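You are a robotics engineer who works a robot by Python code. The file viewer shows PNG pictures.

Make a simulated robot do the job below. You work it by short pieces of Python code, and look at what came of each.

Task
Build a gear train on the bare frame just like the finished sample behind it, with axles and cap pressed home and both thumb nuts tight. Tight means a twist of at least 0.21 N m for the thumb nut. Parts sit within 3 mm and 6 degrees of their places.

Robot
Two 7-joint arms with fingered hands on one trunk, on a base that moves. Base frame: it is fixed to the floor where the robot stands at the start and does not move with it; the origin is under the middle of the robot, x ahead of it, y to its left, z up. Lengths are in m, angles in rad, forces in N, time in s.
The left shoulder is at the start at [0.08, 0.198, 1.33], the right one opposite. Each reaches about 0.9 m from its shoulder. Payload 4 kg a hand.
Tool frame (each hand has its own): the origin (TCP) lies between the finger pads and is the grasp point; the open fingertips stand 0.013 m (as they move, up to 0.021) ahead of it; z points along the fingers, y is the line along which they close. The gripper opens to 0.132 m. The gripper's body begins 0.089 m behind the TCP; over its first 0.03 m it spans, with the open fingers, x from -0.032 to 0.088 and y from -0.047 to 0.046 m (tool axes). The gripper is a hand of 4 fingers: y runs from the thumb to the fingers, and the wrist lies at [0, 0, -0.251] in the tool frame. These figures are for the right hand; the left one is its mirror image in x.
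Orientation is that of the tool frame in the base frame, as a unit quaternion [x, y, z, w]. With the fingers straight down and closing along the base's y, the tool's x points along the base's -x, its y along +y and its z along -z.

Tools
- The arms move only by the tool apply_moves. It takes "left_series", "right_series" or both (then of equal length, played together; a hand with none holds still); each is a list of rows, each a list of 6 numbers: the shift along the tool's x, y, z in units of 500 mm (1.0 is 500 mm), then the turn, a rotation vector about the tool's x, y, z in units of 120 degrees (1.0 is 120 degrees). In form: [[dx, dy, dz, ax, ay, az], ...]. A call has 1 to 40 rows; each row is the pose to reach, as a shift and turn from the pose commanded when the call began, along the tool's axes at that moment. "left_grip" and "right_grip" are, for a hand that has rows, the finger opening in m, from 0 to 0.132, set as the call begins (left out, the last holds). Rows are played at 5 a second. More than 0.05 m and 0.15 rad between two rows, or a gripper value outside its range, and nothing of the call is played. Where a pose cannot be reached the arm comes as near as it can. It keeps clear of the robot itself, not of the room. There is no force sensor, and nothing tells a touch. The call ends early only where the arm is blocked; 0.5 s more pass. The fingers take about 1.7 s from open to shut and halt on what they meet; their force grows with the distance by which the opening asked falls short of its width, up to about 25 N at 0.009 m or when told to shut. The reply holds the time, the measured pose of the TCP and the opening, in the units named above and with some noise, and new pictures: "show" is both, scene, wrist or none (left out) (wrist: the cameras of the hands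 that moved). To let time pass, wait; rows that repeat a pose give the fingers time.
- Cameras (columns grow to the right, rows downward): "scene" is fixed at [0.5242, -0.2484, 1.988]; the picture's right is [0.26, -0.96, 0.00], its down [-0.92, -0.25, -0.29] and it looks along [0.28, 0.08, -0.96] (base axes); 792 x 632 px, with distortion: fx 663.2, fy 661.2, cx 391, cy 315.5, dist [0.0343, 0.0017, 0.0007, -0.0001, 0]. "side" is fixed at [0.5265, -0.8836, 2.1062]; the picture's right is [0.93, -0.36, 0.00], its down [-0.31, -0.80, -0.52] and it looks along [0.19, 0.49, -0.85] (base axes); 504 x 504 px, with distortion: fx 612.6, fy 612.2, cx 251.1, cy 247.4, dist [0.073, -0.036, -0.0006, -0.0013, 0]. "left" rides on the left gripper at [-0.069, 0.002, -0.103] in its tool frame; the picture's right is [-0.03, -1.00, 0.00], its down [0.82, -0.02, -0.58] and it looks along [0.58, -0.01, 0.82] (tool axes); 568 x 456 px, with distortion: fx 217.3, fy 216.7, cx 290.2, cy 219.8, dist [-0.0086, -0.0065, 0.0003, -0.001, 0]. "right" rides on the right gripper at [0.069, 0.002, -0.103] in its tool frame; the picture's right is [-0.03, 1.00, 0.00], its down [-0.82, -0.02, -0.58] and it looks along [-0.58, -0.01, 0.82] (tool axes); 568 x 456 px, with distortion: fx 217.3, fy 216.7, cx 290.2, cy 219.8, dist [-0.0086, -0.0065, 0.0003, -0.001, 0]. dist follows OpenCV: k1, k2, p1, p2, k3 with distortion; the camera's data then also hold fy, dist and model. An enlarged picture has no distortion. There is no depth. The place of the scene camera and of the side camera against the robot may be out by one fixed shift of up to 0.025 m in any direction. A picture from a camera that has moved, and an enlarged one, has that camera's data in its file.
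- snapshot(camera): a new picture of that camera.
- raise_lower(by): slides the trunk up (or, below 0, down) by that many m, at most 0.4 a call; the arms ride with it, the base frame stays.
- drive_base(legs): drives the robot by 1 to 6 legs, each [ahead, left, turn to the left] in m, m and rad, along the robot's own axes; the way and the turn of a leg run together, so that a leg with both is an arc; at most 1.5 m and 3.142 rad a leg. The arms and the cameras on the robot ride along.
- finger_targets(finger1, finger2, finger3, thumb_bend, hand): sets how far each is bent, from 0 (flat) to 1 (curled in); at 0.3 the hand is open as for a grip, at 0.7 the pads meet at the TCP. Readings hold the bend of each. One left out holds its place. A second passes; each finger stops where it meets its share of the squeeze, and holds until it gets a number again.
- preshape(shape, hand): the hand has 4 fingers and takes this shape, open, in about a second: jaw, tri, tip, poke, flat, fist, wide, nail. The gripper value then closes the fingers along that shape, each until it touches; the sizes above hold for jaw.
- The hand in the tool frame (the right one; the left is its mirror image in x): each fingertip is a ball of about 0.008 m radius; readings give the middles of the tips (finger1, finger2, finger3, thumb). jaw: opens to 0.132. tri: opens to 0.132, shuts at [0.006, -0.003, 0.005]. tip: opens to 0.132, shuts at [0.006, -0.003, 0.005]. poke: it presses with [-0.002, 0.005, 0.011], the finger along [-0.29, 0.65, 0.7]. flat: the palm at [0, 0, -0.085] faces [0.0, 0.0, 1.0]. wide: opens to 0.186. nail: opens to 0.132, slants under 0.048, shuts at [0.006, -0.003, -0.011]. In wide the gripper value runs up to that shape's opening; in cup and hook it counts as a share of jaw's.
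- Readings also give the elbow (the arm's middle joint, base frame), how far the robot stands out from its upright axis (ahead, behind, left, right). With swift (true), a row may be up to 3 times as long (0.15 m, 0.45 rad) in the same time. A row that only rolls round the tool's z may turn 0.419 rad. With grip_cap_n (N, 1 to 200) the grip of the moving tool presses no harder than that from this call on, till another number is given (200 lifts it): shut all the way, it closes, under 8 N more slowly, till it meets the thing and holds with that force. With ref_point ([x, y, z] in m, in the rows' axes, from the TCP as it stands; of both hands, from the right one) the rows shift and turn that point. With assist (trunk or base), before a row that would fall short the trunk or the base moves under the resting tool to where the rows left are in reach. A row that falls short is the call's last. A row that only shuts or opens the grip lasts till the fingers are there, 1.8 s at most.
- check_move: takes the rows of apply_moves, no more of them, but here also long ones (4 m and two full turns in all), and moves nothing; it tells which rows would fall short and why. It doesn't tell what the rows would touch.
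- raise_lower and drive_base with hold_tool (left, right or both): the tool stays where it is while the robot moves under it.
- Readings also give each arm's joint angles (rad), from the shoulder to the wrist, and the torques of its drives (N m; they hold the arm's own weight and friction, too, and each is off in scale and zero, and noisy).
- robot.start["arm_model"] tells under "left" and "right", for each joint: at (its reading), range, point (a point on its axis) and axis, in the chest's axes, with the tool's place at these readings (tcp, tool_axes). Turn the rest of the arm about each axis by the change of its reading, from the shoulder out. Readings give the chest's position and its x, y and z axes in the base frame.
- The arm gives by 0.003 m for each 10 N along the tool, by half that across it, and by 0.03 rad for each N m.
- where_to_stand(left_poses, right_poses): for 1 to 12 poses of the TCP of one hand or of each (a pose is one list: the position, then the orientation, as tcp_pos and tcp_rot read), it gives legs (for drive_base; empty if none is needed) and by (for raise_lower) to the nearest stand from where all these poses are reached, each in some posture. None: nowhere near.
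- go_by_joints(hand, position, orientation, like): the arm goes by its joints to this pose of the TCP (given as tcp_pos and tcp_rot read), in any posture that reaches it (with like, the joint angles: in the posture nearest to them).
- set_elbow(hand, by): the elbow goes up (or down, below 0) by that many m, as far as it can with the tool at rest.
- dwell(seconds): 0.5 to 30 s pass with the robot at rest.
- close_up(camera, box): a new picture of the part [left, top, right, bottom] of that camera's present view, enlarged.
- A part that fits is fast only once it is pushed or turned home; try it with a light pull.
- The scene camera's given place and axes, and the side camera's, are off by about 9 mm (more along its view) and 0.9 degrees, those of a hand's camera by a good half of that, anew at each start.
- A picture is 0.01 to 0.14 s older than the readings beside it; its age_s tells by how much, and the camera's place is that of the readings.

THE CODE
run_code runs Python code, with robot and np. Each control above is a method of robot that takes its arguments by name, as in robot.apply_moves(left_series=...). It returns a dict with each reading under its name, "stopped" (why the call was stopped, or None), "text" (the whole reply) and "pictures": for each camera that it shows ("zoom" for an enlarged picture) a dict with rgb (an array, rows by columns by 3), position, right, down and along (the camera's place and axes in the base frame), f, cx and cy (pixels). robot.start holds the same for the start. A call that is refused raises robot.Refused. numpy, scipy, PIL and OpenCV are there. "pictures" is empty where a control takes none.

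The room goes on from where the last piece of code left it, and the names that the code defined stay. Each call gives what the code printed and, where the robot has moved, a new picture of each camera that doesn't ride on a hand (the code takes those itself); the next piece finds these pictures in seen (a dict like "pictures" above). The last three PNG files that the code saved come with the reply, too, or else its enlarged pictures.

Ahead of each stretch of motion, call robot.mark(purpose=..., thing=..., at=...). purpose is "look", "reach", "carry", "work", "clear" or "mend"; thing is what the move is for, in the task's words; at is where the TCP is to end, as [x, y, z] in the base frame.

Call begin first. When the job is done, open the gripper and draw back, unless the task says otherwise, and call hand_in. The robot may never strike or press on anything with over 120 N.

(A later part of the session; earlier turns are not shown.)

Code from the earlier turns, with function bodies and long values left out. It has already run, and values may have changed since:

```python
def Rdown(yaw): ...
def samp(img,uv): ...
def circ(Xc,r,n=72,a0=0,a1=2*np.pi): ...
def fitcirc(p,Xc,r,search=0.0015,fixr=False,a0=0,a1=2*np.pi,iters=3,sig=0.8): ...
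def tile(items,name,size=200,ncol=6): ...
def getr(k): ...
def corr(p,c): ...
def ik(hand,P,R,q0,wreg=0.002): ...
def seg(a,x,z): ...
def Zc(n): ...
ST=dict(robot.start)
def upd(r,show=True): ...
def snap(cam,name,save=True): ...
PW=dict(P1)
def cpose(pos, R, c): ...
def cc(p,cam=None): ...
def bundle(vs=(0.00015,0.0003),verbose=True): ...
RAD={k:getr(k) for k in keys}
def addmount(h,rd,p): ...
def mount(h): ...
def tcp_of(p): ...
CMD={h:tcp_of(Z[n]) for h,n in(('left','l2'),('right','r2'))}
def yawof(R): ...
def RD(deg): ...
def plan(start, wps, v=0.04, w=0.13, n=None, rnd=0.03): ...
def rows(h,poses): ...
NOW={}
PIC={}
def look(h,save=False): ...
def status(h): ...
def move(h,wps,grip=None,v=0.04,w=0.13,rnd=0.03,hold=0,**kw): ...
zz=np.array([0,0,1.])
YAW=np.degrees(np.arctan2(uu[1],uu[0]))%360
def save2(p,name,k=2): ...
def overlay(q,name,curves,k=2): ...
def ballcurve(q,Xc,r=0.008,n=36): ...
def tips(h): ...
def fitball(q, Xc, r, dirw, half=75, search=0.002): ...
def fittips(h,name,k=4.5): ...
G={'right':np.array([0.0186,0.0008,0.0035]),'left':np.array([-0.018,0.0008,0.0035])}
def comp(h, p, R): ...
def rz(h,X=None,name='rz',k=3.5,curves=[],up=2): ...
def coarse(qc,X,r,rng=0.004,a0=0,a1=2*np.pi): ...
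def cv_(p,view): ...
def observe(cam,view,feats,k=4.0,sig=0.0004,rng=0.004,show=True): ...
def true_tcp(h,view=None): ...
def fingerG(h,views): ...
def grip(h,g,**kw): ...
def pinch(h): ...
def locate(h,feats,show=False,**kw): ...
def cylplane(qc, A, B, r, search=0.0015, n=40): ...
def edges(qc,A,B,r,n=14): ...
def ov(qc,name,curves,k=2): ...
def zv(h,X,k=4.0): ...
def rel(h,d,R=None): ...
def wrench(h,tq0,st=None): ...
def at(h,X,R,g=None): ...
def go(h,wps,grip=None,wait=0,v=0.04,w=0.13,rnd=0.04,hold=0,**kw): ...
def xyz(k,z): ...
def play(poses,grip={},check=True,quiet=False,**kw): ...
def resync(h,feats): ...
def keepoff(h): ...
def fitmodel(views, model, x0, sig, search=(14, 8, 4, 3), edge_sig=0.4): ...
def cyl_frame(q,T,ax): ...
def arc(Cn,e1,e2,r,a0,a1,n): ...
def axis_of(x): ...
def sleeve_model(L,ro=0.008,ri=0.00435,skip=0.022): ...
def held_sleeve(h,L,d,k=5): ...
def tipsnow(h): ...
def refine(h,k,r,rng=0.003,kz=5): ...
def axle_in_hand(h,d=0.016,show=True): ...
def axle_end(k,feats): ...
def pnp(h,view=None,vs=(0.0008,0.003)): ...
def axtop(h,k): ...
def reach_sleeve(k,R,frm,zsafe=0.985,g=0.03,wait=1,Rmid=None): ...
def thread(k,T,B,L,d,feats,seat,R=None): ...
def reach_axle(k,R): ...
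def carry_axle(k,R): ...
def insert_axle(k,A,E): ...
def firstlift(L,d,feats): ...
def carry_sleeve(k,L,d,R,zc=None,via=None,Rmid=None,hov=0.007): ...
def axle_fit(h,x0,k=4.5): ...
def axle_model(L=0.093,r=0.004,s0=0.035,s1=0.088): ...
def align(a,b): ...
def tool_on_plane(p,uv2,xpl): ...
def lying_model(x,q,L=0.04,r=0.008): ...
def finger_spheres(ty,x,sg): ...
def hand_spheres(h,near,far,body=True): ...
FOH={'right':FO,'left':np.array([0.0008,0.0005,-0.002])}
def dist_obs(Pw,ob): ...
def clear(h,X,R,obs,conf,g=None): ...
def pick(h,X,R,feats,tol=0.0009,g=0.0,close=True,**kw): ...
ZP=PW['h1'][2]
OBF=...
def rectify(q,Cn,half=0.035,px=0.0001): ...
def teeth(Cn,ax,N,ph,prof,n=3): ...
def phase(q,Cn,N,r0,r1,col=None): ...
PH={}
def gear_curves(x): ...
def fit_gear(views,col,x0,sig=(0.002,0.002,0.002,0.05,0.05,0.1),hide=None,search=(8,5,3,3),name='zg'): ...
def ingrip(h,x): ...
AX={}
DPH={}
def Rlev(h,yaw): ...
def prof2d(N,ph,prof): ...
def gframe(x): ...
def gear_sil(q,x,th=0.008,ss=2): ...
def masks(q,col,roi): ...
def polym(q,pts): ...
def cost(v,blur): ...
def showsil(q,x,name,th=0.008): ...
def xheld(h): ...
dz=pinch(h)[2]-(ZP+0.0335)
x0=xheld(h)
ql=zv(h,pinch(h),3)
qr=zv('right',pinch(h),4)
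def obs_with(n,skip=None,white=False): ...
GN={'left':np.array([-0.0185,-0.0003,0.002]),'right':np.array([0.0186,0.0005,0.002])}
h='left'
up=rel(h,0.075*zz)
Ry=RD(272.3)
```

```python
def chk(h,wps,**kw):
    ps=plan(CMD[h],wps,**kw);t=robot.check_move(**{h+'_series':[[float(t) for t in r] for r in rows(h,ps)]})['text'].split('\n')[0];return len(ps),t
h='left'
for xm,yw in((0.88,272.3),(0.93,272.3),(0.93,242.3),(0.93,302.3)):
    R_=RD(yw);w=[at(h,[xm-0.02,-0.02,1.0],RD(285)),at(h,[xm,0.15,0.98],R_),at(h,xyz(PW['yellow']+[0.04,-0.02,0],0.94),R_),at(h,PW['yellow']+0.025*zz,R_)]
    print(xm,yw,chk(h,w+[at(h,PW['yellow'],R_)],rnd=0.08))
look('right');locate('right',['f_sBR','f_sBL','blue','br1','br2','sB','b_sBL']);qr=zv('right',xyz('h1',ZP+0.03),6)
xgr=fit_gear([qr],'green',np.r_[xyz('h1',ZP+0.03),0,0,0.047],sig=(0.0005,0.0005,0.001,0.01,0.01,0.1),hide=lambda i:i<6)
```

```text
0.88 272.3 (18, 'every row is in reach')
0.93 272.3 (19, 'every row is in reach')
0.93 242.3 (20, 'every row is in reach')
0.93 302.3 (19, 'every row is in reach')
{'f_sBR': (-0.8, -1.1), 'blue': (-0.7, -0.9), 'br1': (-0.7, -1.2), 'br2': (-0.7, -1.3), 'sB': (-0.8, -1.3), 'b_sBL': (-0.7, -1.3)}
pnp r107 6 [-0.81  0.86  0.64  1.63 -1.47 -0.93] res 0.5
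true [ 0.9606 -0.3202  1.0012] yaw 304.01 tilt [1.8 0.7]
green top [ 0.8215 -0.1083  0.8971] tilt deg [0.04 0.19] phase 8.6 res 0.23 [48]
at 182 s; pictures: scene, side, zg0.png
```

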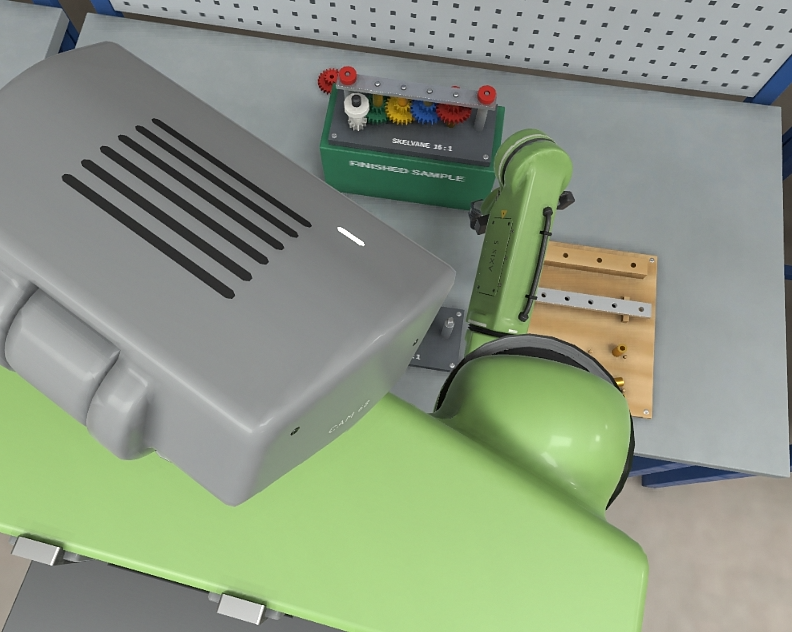

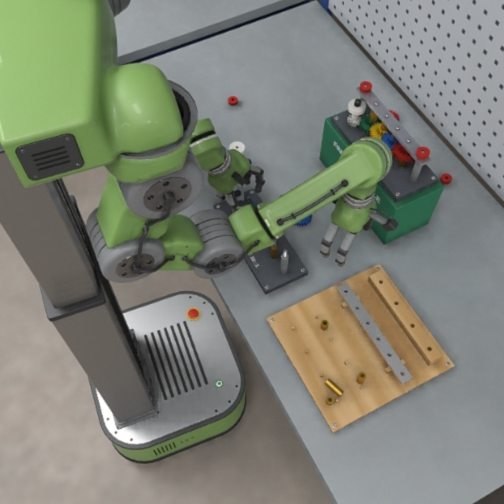

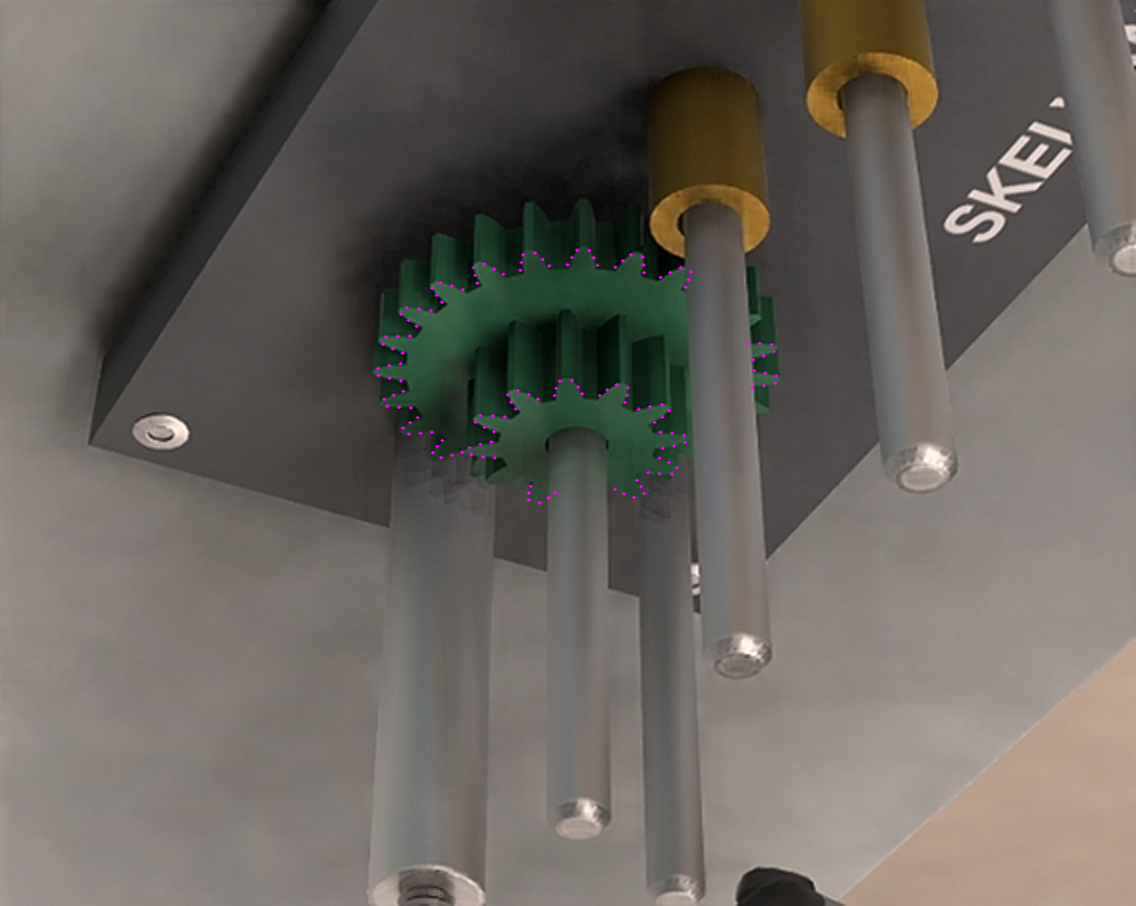

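```python
h='left';PHP={1:np.degrees(xgr[5])};xm=0.89;R_=Ry
robot.mark(purpose='reach',thing='yellow gear',at=list(at(h,PW['yellow'],Ry)[0]))
go(h,[at(h,[xm-0.02,-0.02,1.0],RD(285)),at(h,[xm,0.15,0.98],R_),at(h,xyz(PW['yellow']+[0.04,-0.02,0],0.94),R_),at(h,PW['yellow']+0.025*zz,R_)],grip=0.044,rnd=0.08)
save2(PIC[h],'L',2)
locate(h,['yellow','nut1','white']);keepoff(h)
q=zv(h,PW['yellow'],3);xy_=fit_gear([q],'yellow',np.r_[PW['yellow'],0,0,PH['yellow']],sig=(0.001,0.001,0.001,0.01,0.01,0.1))
```

```text
left l108 tcp [0.7618 0.3545 0.8964] yaw 272.42 err mm [-3.6 -2.7 -0.4] mrad [-3.4 -5.7  2.1] grip 0.0434 q [1.059, -0.445, 0.895, 1.258, 2.423, 2.114, -1.74] tq [-0.98, 4.95, 9.71, 5.48, 0.05, -0.05, 0.05]
{'yellow': (-1.3, -2.4)}
pnp l108 1 [ 1.2  -1.76 -0.34  2.53  1.87  0.4 ] res 0.1
true [0.7631 0.3565 0.8955] yaw 272.46 tilt [ 7.3 -0.8]
yellow top [0.7639 0.3748 0.8705] tilt deg [-0.27 -0.57] phase -12.6 res 0.25 [78]
at 187 s; pictures: scene, side, L.png, zg0.png
```

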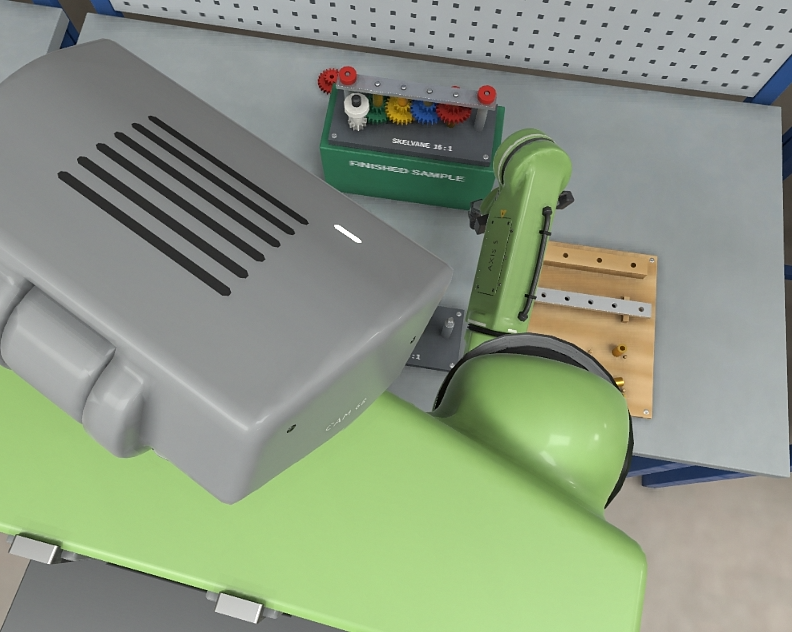

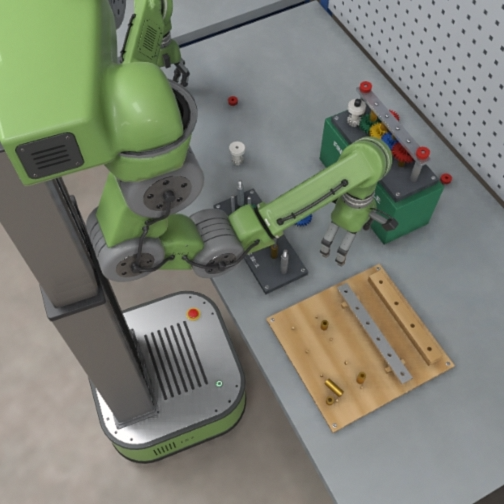

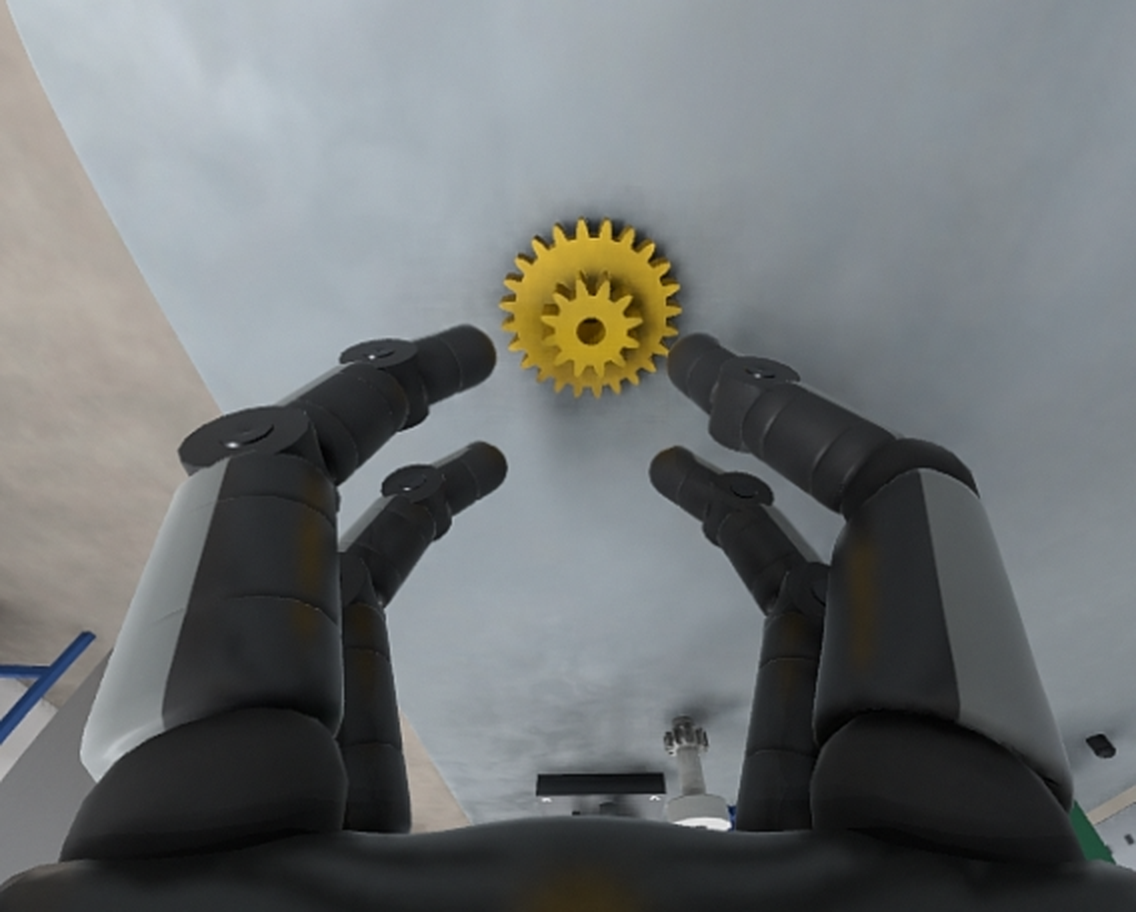

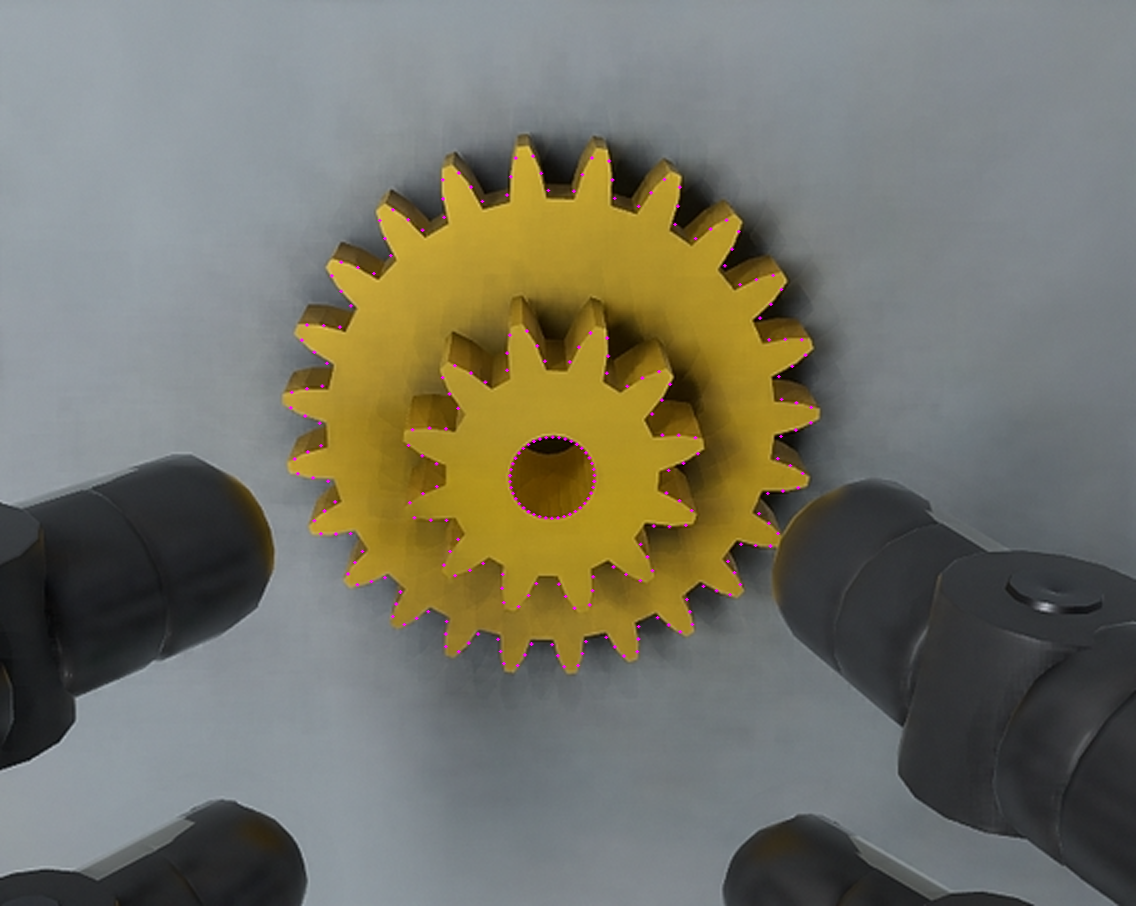

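```python
h='left';GN[h]=np.array([-0.0173,0.0005,0.002]);G[h]=GN[h].copy();keepoff(h)
pick(h,PW['yellow']-0.0002*zz,Ry,['yellow'],close=False,tol=0.0008)
q=zv(h,PW['yellow'],3);xy_=fit_gear([q],'yellow',np.r_[PW['yellow'],0,0,PH['yellow']],sig=(0.001,0.001,0.001,0.01,0.01,0.1));print(NOW[h][1].T@(xy_[:3]-NOW[h][0])*1000)
```

```text
left l109 tcp [0.7638 0.3562 0.8745] yaw 272.46 err mm [-3.7 -2.3  0.1] mrad [-2.8 -4.1  2.7] grip 0.0434 q [1.056, -0.41, 0.836, 1.232, 2.464, 2.04, -1.696] tq [-0.96, 5.48, 9.35, 5.36, 0.12, -0.1, 0.06]
{'yellow': (-1.4, -0.9)}
pnp l109 1 [ 1.24 -0.65 -0.12  1.01  1.62  0.28] res 0.1
true [0.7651 0.357  0.8741] yaw 272.50 tilt [ 5.5 -1.7]
miss in tool mm [-0.84 -0.07  1.07]
left l110 tcp [0.7641 0.3561 0.8745] yaw 272.47 err mm [-3.4 -2.9  0.2] mrad [-2.4 -4.2  3. ] grip 0.0434 q [1.054, -0.41, 0.836, 1.234, 2.464, 2.039, -1.695] tq [-0.8, 5.32, 9.75, 5.35, 0.01, -0.07, 0.03]
{'yellow': (-1.3, -1.0)}
pnp l110 1 [ 1.17 -0.68 -0.13  1.05  1.57  0.27] res 0.1
true [0.7654 0.357  0.8742] yaw 272.51 tilt [ 5.6 -1.3]
miss in tool mm [-0.84  0.17  1.12]
left l111 tcp [0.7647 0.3578 0.8756] yaw 272.52 err mm [-2.7 -1.7  1.2] mrad [-3.5 -5.4  3.9] grip 0.0434 q [1.058, -0.405, 0.834, 1.229, 2.466, 2.037, -1.696] tq [-1.04, 5.73, 9.83, 4.96, -0.09, 0.01, 0.06]
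yellow top [0.7636 0.3735 0.8712] tilt deg [ 0.01 -0.34] phase -12.6 res 0.26 [76]
[-15.7607   0.476    4.3391]
at 189 s; pictures: scene, side, zg0.png
```

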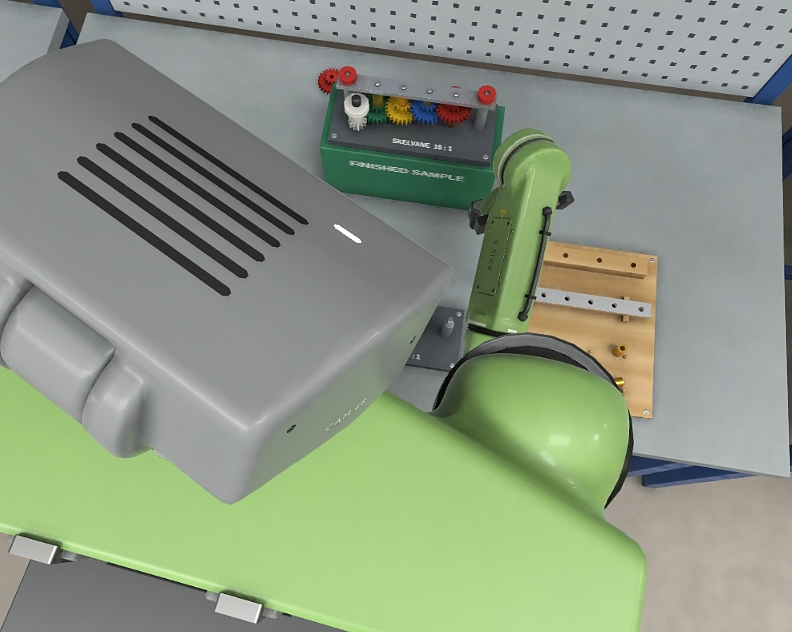

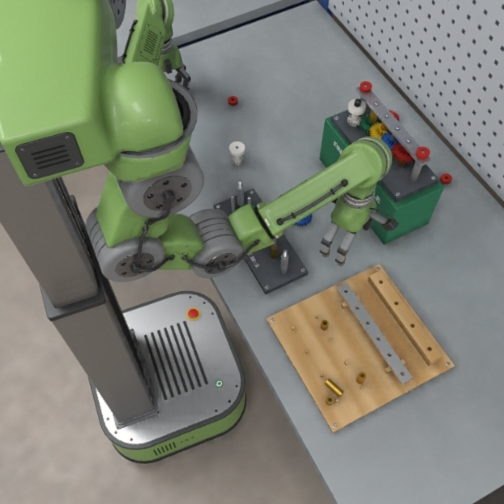

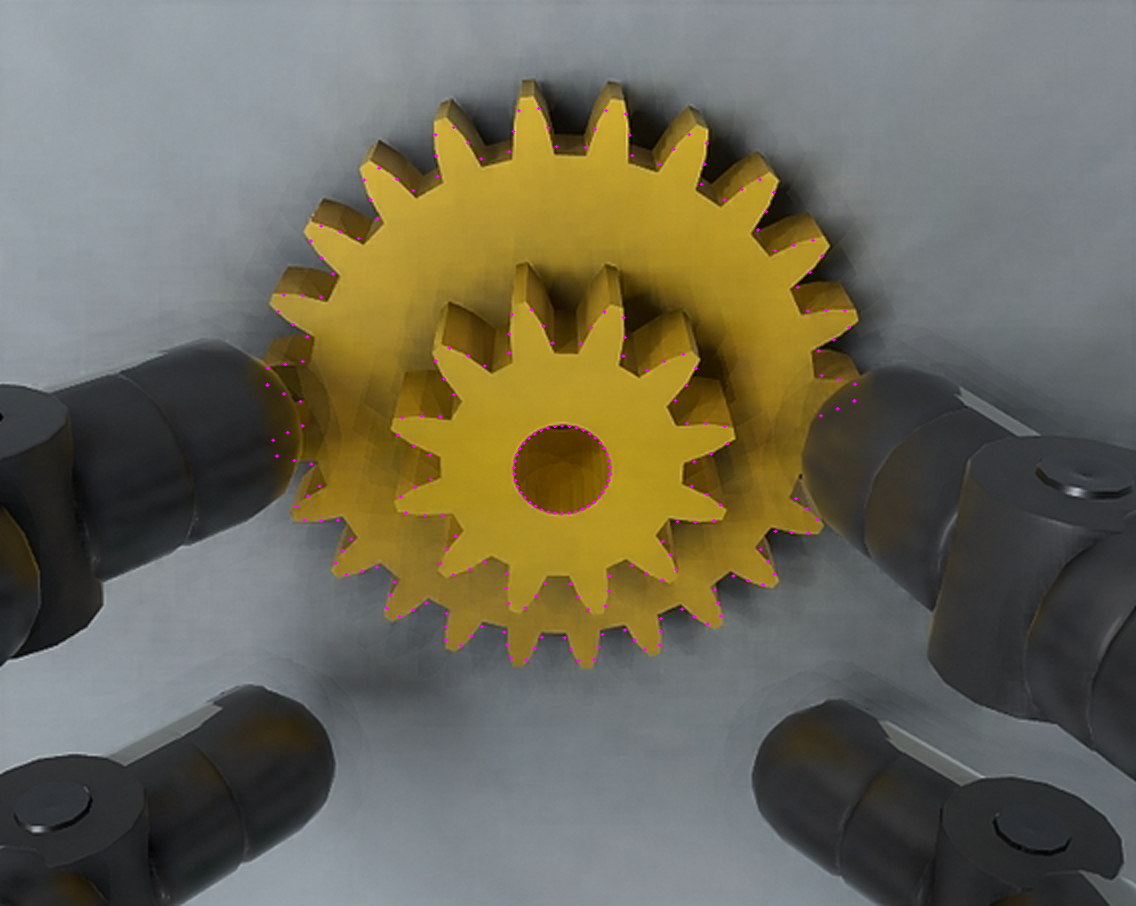

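```python
h='left'; tipsnow(h); print(FOH)
locate(h,['yellow']);print(NOW[h][1].T@(PW['yellow']-NOW[h][0])*1000)
q=zv(h,PW['yellow'],3)
P,R=NOW[h];cs=[]
for t in np.array(ST['left_fingertips']):
    C=P+R@(np.r_[np.sign(t[0])*0.018,t[1:]]+FOH[h]);d=C-q['position'];d/=np.linalg.norm(d);e1=np.cross(d,zz);e1/=np.linalg.norm(e1);cs.append(arc(C,e1,np.cross(d,e1),0.008,0,2*np.pi,40))
ov(q,'a',cs)
```

```text
188.8 0.0434 [0.56, 0.57, 0.57, 0.57] [[-18.0, 30.1, 6.4], [18.7, 30.0, 4.7], [18.0, -30.0, 4.9], [-18.1, -30.1, 4.6]]
{'right': array([ 0.0007,  0.0005, -0.0028]), 'left': array([ 0.0008,  0.0005, -0.002 ])}
{'yellow': (-0.4, -1.5)}
pnp l111 1 [ 0.4  -1.12 -0.17  1.58  0.64  0.1 ] res 0.1
true [0.7651 0.359  0.875 ] yaw 272.54 tilt [ 5.8 -1.9]
[-16.0712   0.4672   3.6856]
at 189 s; pictures: a.png
```

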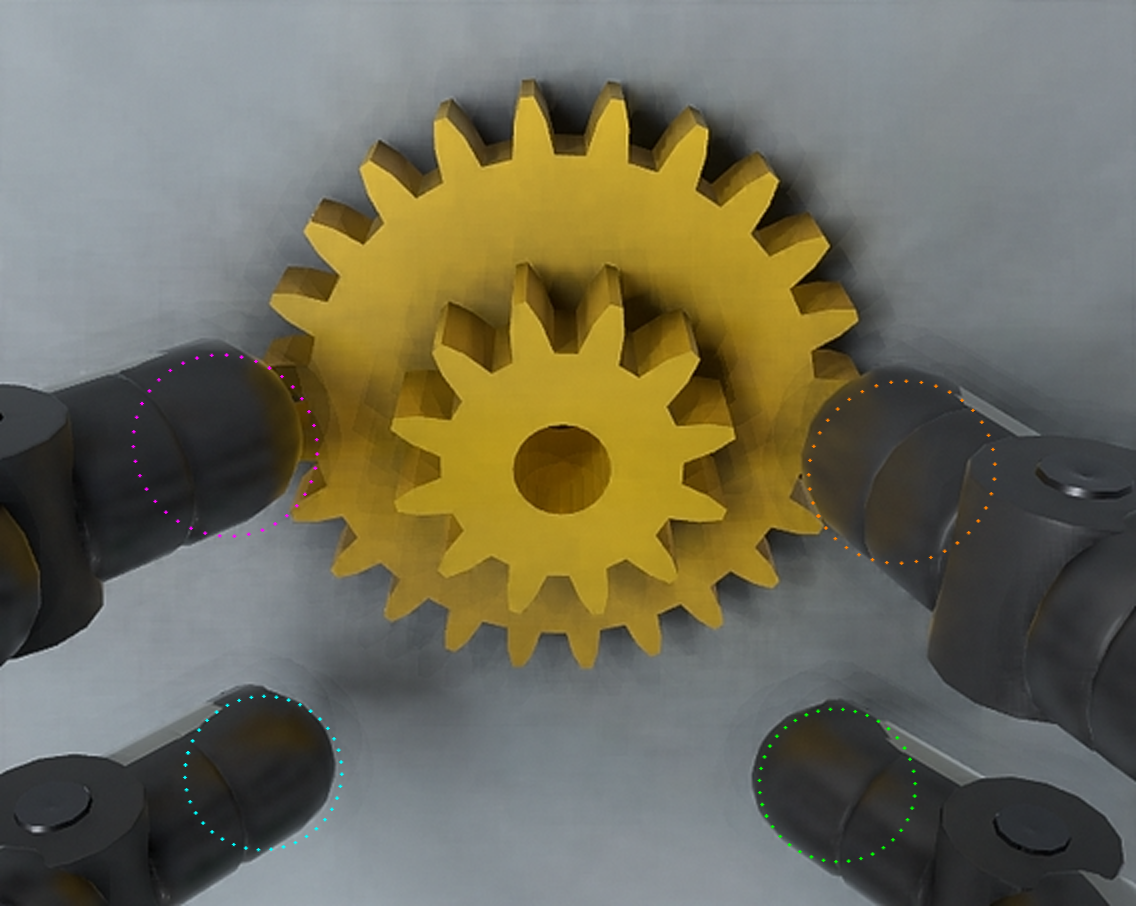

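```python
h='left';R=NOW[h][1]
go(h,[rel(h,R@np.array([0.0013,0,0.0023]))])
locate(h,['yellow']);keepoff(h);print(NOW[h][1].T@(PW['yellow']-NOW[h][0])*1000)
q=zv(h,PW['yellow'],3);xy_=fit_gear([q],'yellow',np.r_[PW['yellow'],0,0,PH['yellow']],sig=(0.001,0.001,0.001,0.01,0.01,0.1));print(NOW[h][1].T@(xy_[:3]-NOW[h][0])*1000);tipsnow(h)
```

```text
left l112 tcp [0.7645 0.3579 0.8723] yaw 272.59 err mm [-2.9 -0.3  0.2] mrad [-3.3 -3.8  5. ] grip 0.0434 q [1.056, -0.405, 0.829, 1.229, 2.47, 2.032, -1.691] tq [-1.35, 5.61, 9.18, 5.23, 0.14, -0.12, 0.08]
{'yellow': (-0.8, 0.2)}
pnp l112 1 [ 0.68  0.2   0.03 -0.33  1.01  0.17] res 0.0
true [0.7653 0.3577 0.8725] yaw 272.61 tilt [ 4.8 -3.6]
[-17.3893   0.6033   1.1564]
yellow top [0.764  0.3744 0.8699] tilt deg [ 0.04 -0.4 ] phase -12.6 res 0.26 [76]
[-16.7592   0.5907   2.5144]
189.3 0.0434 [0.56, 0.57, 0.57, 0.57] [[-18.0, 30.1, 6.4], [18.7, 30.0, 4.7], [18.0, -30.0, 4.9], [-18.1, -30.1, 4.6]]
at 189 s; pictures: scene, side, zg0.png
```

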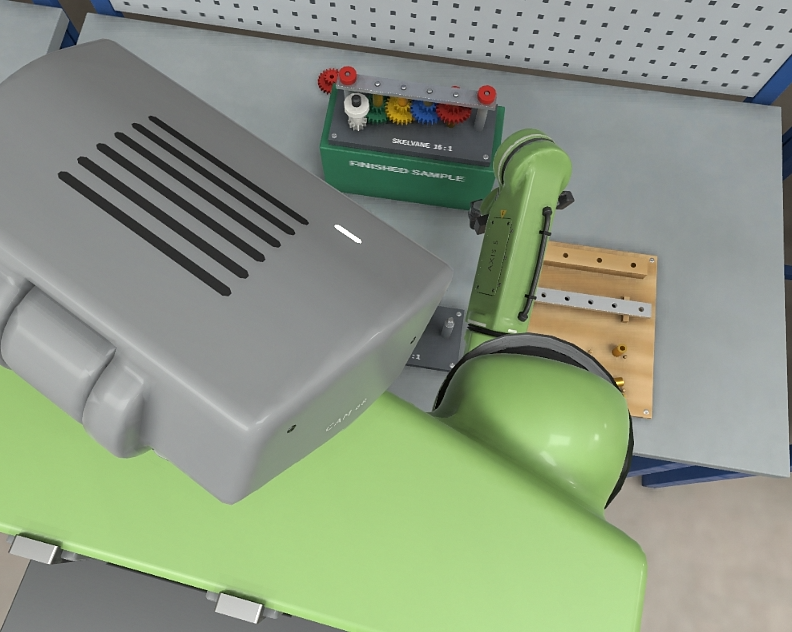

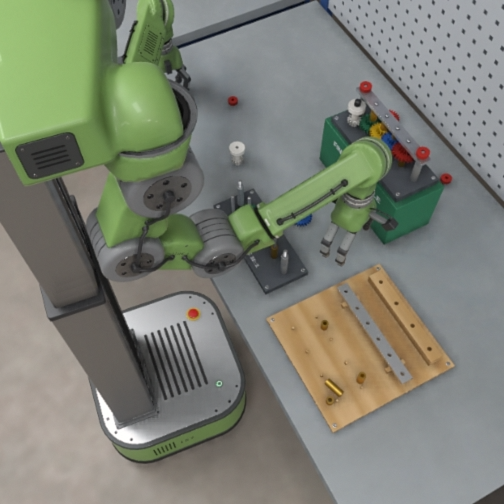

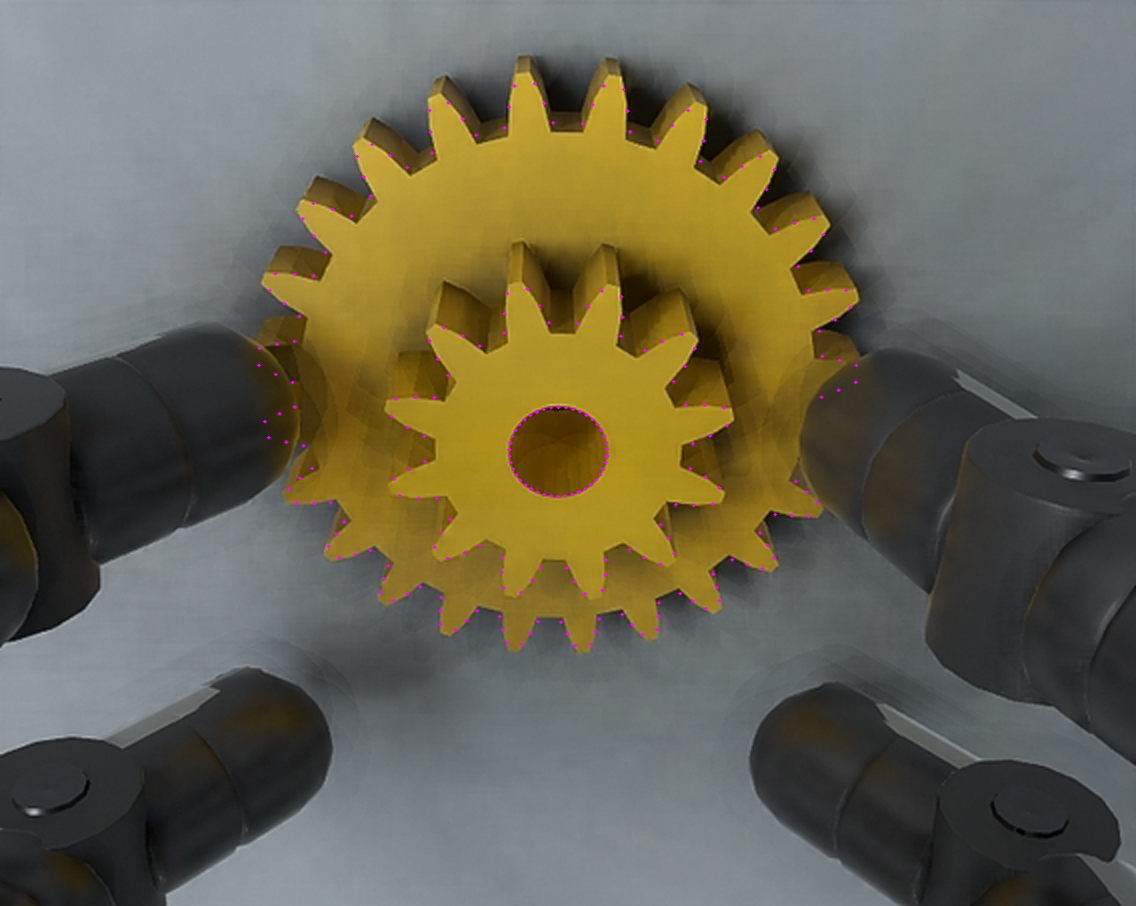

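```python
h='left';DPH[h]=np.degrees(xy_[5])-yawof(NOW[h][1]);AX[h]=np.array([0,0,-1.]);G[h]=NOW[h][1].T@(xy_[:3]-NOW[h][0]);keepoff(h)
grip(h,0.018,grip_cap_n=5);tipsnow(h)
robot.mark(purpose='carry',thing='yellow gear',at=list(at(h,xyz('h2',ZP+0.04),Ry)[0]))
play({h:[CMD[h]]*2+[rel(h,0.002*zz),rel(h,0.006*zz)]});tipsnow(h)
q=zv(h,pinch(h),3);x0=xheld(h);x0[:3]=coarse(q,x0[:3],0.00435,0.003);x=fit_gear([q],'yellow',x0);ingrip(h,x)
```

```text
left l113 tcp [0.7646 0.358  0.8721] yaw 272.55 err mm [-2.9 -0.2  0. ] mrad [-3.1 -4.1  4.4] grip 0.0246 q [1.056, -0.405, 0.829, 1.229, 2.47, 2.03, -1.691] tq [-0.28, 5.0, 9.77, 5.44, 0.05, -0.03, -0.04]
190.4 0.0246 [0.63, 0.68, 0.69, 0.62] [[-18.0, 21.0, 5.0], [17.8, 13.5, 1.8], [17.4, -11.7, 2.4], [-19.0, -19.6, 5.1]]
left l114 tcp [0.7641 0.3575 0.8798] yaw 272.43 err mm [-3.4 -0.7  1.8] mrad [-1.  -6.   2.3] grip 0.0236 q [1.056, -0.415, 0.848, 1.239, 2.457, 2.054, -1.703] tq [-0.99, 5.14, 9.5, 5.28, -0.04, 0.01, 0.03]
191.6 0.0236 [0.62, 0.69, 0.69, 0.62] [[-18.0, 21.0, 5.0], [18.2, 12.0, 2.3], [17.4, -11.7, 2.4], [-19.0, -19.6, 5.1]]
yellow top [0.7619 0.3755 0.8773] tilt deg [ 0.36 -1.3 ] phase -12.9 res 0.28 [64]
in tool [-18.07   1.47   2.55] axis [ 1.38 -0.64] dph 14.7
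at 192 s; pictures: scene, side, zg0.png
```

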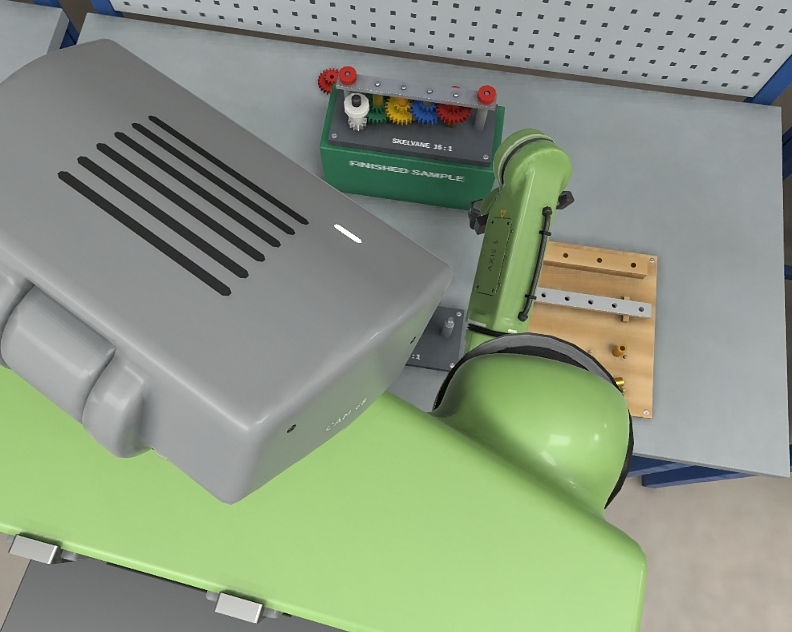

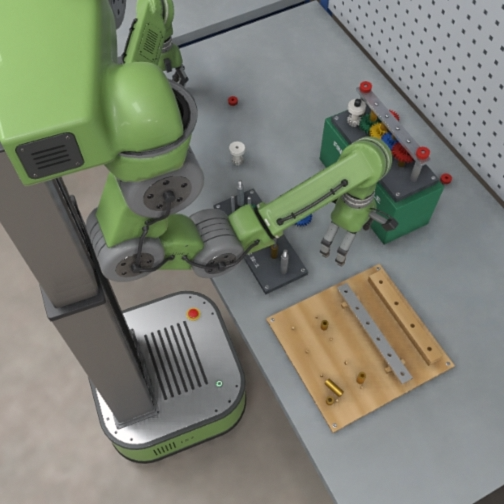

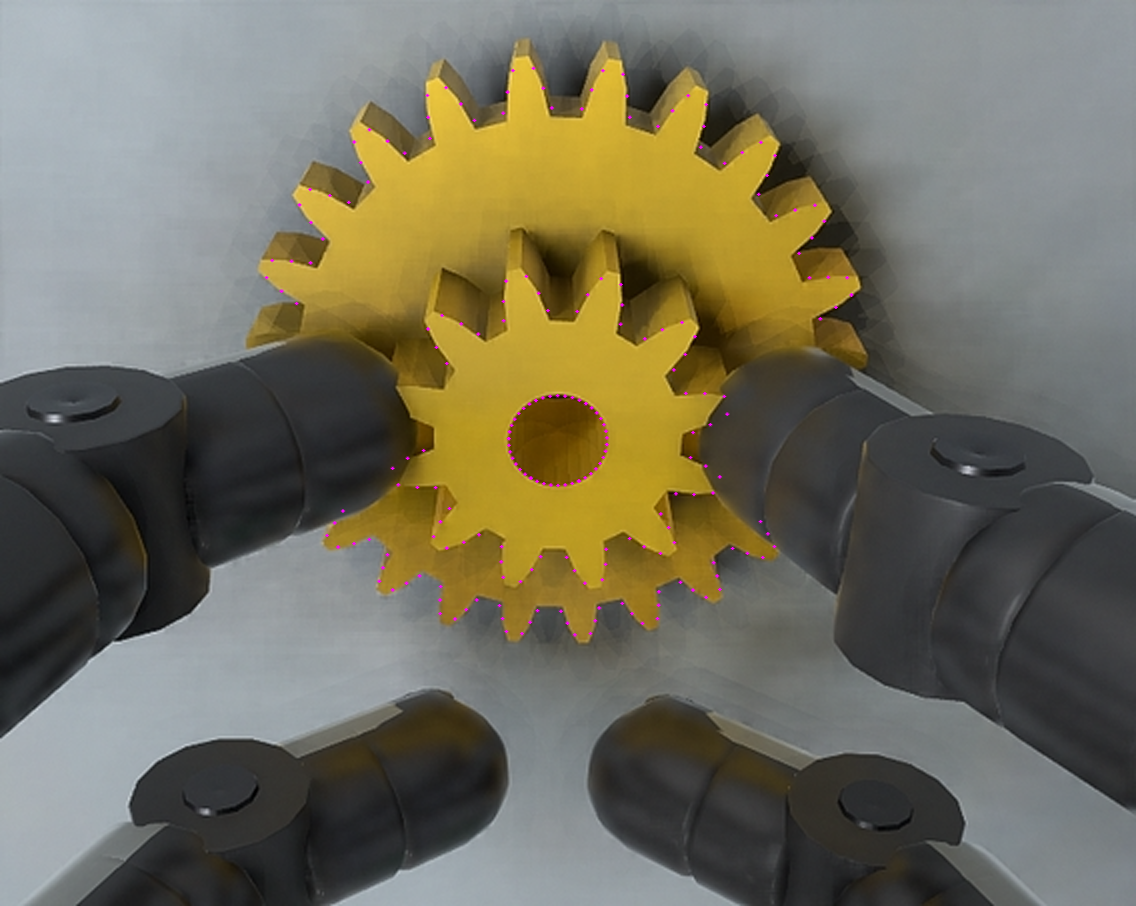

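```python
def mesh_yaw(h,prevphase,near=276):
    a=prevphase-YAW;b=-a/2+7.5;pin_=b+YAW+180-7.5;y=pin_-DPH[h];return near+(y-near+7.5)%15-7.5
h='left';yw=mesh_yaw(h,PHP[1]);print(yw);R=Rlev(h,yw);pn=pinch(h)
go(h,[at(h,pn+[0.01,0,0.04],CMD[h][1]),at(h,[0.89,0.16,0.99],R),at(h,[0.87,-0.03,1.0],R),at(h,xyz('h2',0.998),R),at(h,xyz('h2',0.9484+0.027),R)],v=0.035,rnd=0.06);tipsnow(h)
save2(PIC[h],'L',2)
locate(h,['f_sFL','f_sBL','postL','t1','br1','br6','postR']);keepoff(h)
q=zv(h,pinch(h),3);x0=xheld(h);x0[:3]=coarse(q,x0[:3],0.00435,0.003);x=fit_gear([q],'yellow',x0);ingrip(h,x)
```

```text
275.4449582772495
left l115 tcp [ 0.8285 -0.1691  0.9778] yaw 275.32 err mm [-4.1 -2.9  1.2] mrad [-1.6 -3.5 -1.9] grip 0.0235 q [-0.768, -0.449, 0.843, 1.6, 2.098, 2.581, -0.187] tq [-0.69, 4.52, 9.13, 5.5, 0.08, -0.16, 0.08]
196.8 0.0235 [0.63, 0.69, 0.69, 0.62] [[-18.1, 19.5, 5.2], [18.2, 12.0, 2.3], [17.4, -11.7, 2.4], [-19.0, -19.6, 5.1]]
{'br1': (0.5, -3.3)}
pnp l115 1 [ 0.2  -0.61  0.14  3.31  0.75 -1.08] res 0.1
true [ 0.8287 -0.1683  0.9771] yaw 275.40 tilt [ 16.5 -21.3]
yellow top [ 0.826  -0.1505  0.9738] tilt deg [ 0.47 -0.04] phase -9.8 res 0.26 [64]
in tool [-18.01   1.1    2.88] axis [ 1.38 -1.29] dph 14.8
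at 197 s; pictures: scene, side, L.png, zg0.png
```

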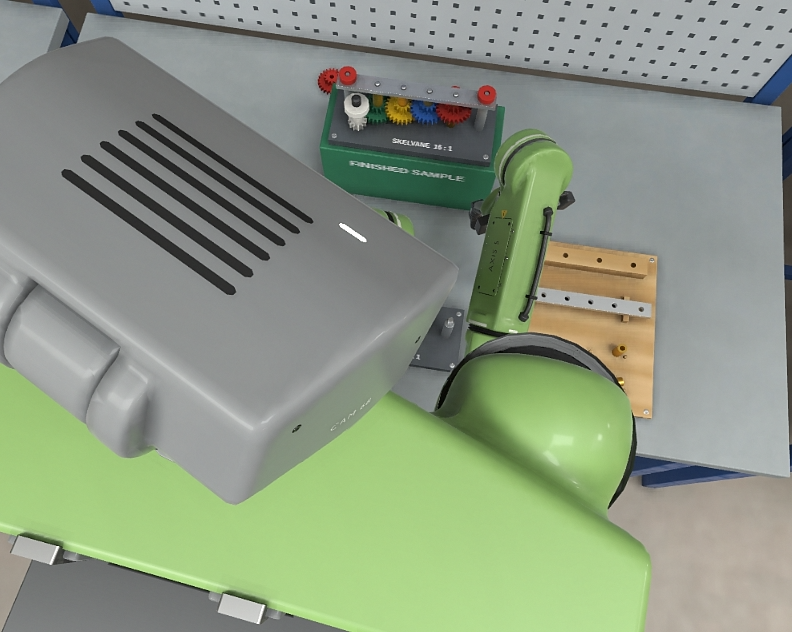

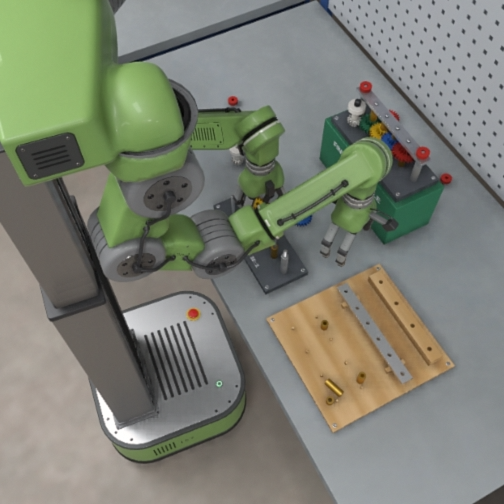

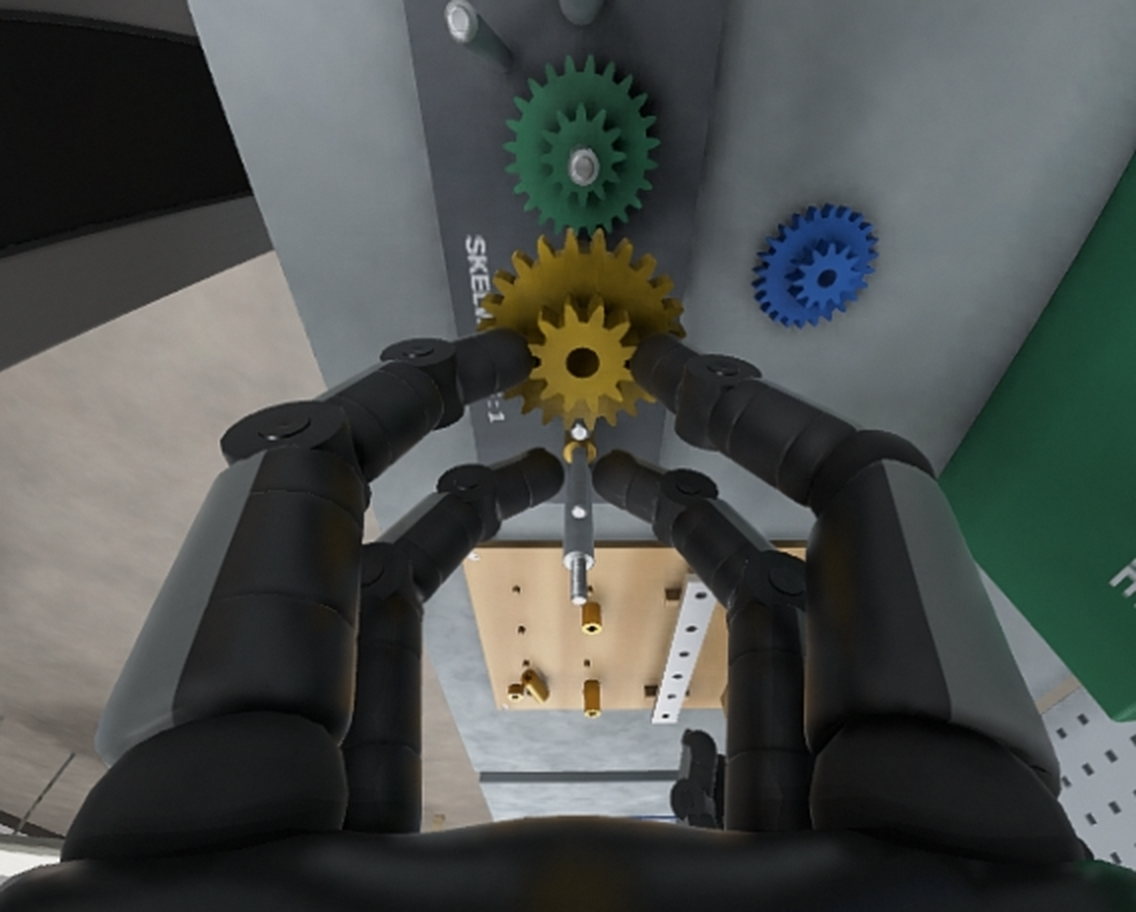

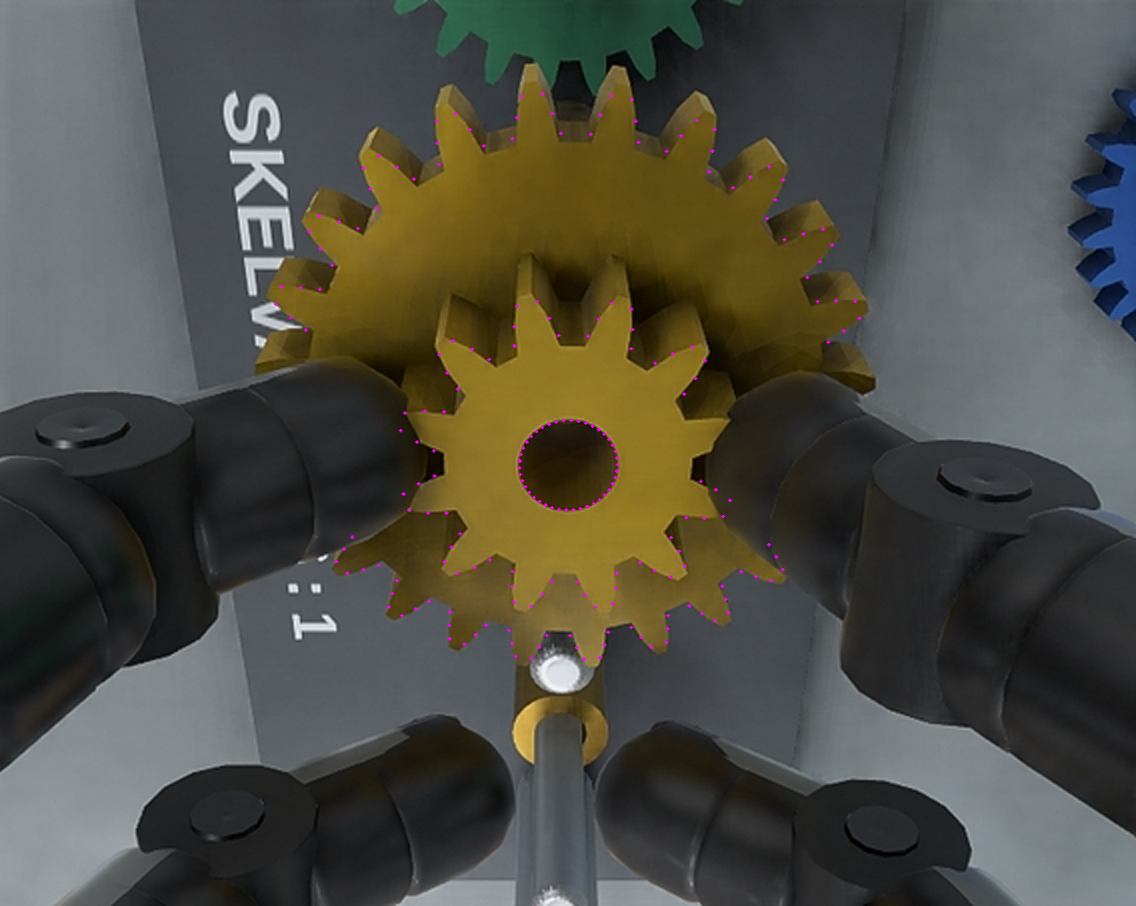

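```python
h='left';print({k:RAD[k] for k in('t1','postL','blue','postR')})
locate(h,['blue','t1','t3','br1','br2','br3','br6','postR','sB','sG','b_sFL'],show=True);keepoff(h)
q=zv(h,xyz('h1',ZP+0.03),4);xgr=fit_gear([q],'green',xgr,sig=(0.0005,0.0005,0.001,0.01,0.01,0.1),hide=lambda i:i<6,name='zh')
x0=xheld(h);print((x0[:3]-0.02*axis_of(x0)-PW['t2'])*1000,mesh_yaw(h,np.degrees(xgr[5])))
look('right');locate('right',['f_sBR','f_sBL','blue','br1','br2','sB','b_sBL']);qr=zv('right',pinch(h),4);showsil(qr,x0,'b')
```

```text
{'t1': 0.00214, 'postL': 0.004, 'blue': 0.0043, 'postR': 0.004}
{'blue': (0.2, -1.6), 'br1': (0.5, -3.3), 'br2': (0.6, -3.7), 'br3': (0.6, -4.3), 'sB': (-0.1, -3.5)}
pnp l115 5 [ 0.4  -0.68 -0.29  3.27 -0.08 -1.28] res 0.5
true [ 0.8288 -0.168   0.9775] yaw 275.38 tilt [ 15.7 -21.4]
green top [ 0.8217 -0.1086  0.8954] tilt deg [0.02 0.13] phase 8.3 res 0.36 [70]
[-0.2326 -1.1854  5.7661] 275.4756347245102
{'f_sBR': (1.0, 0.3), 'f_sBL': (1.0, 1.8), 'blue': (1.2, 0.8), 'br1': (1.0, 0.0), 'br2': (0.9, 0.0), 'sB': (0.9, 0.1), 'b_sBL': (1.2, 0.0)}
pnp r116 7 [ 0.66  0.6   0.81  1.64  1.55 -0.57] res 0.7
true [ 0.9606 -0.3204  1.001 ] yaw 304.02 tilt [ 2.2 -0.1]
at 197 s; pictures: fit_l115.png, zh0.png, b.png
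```

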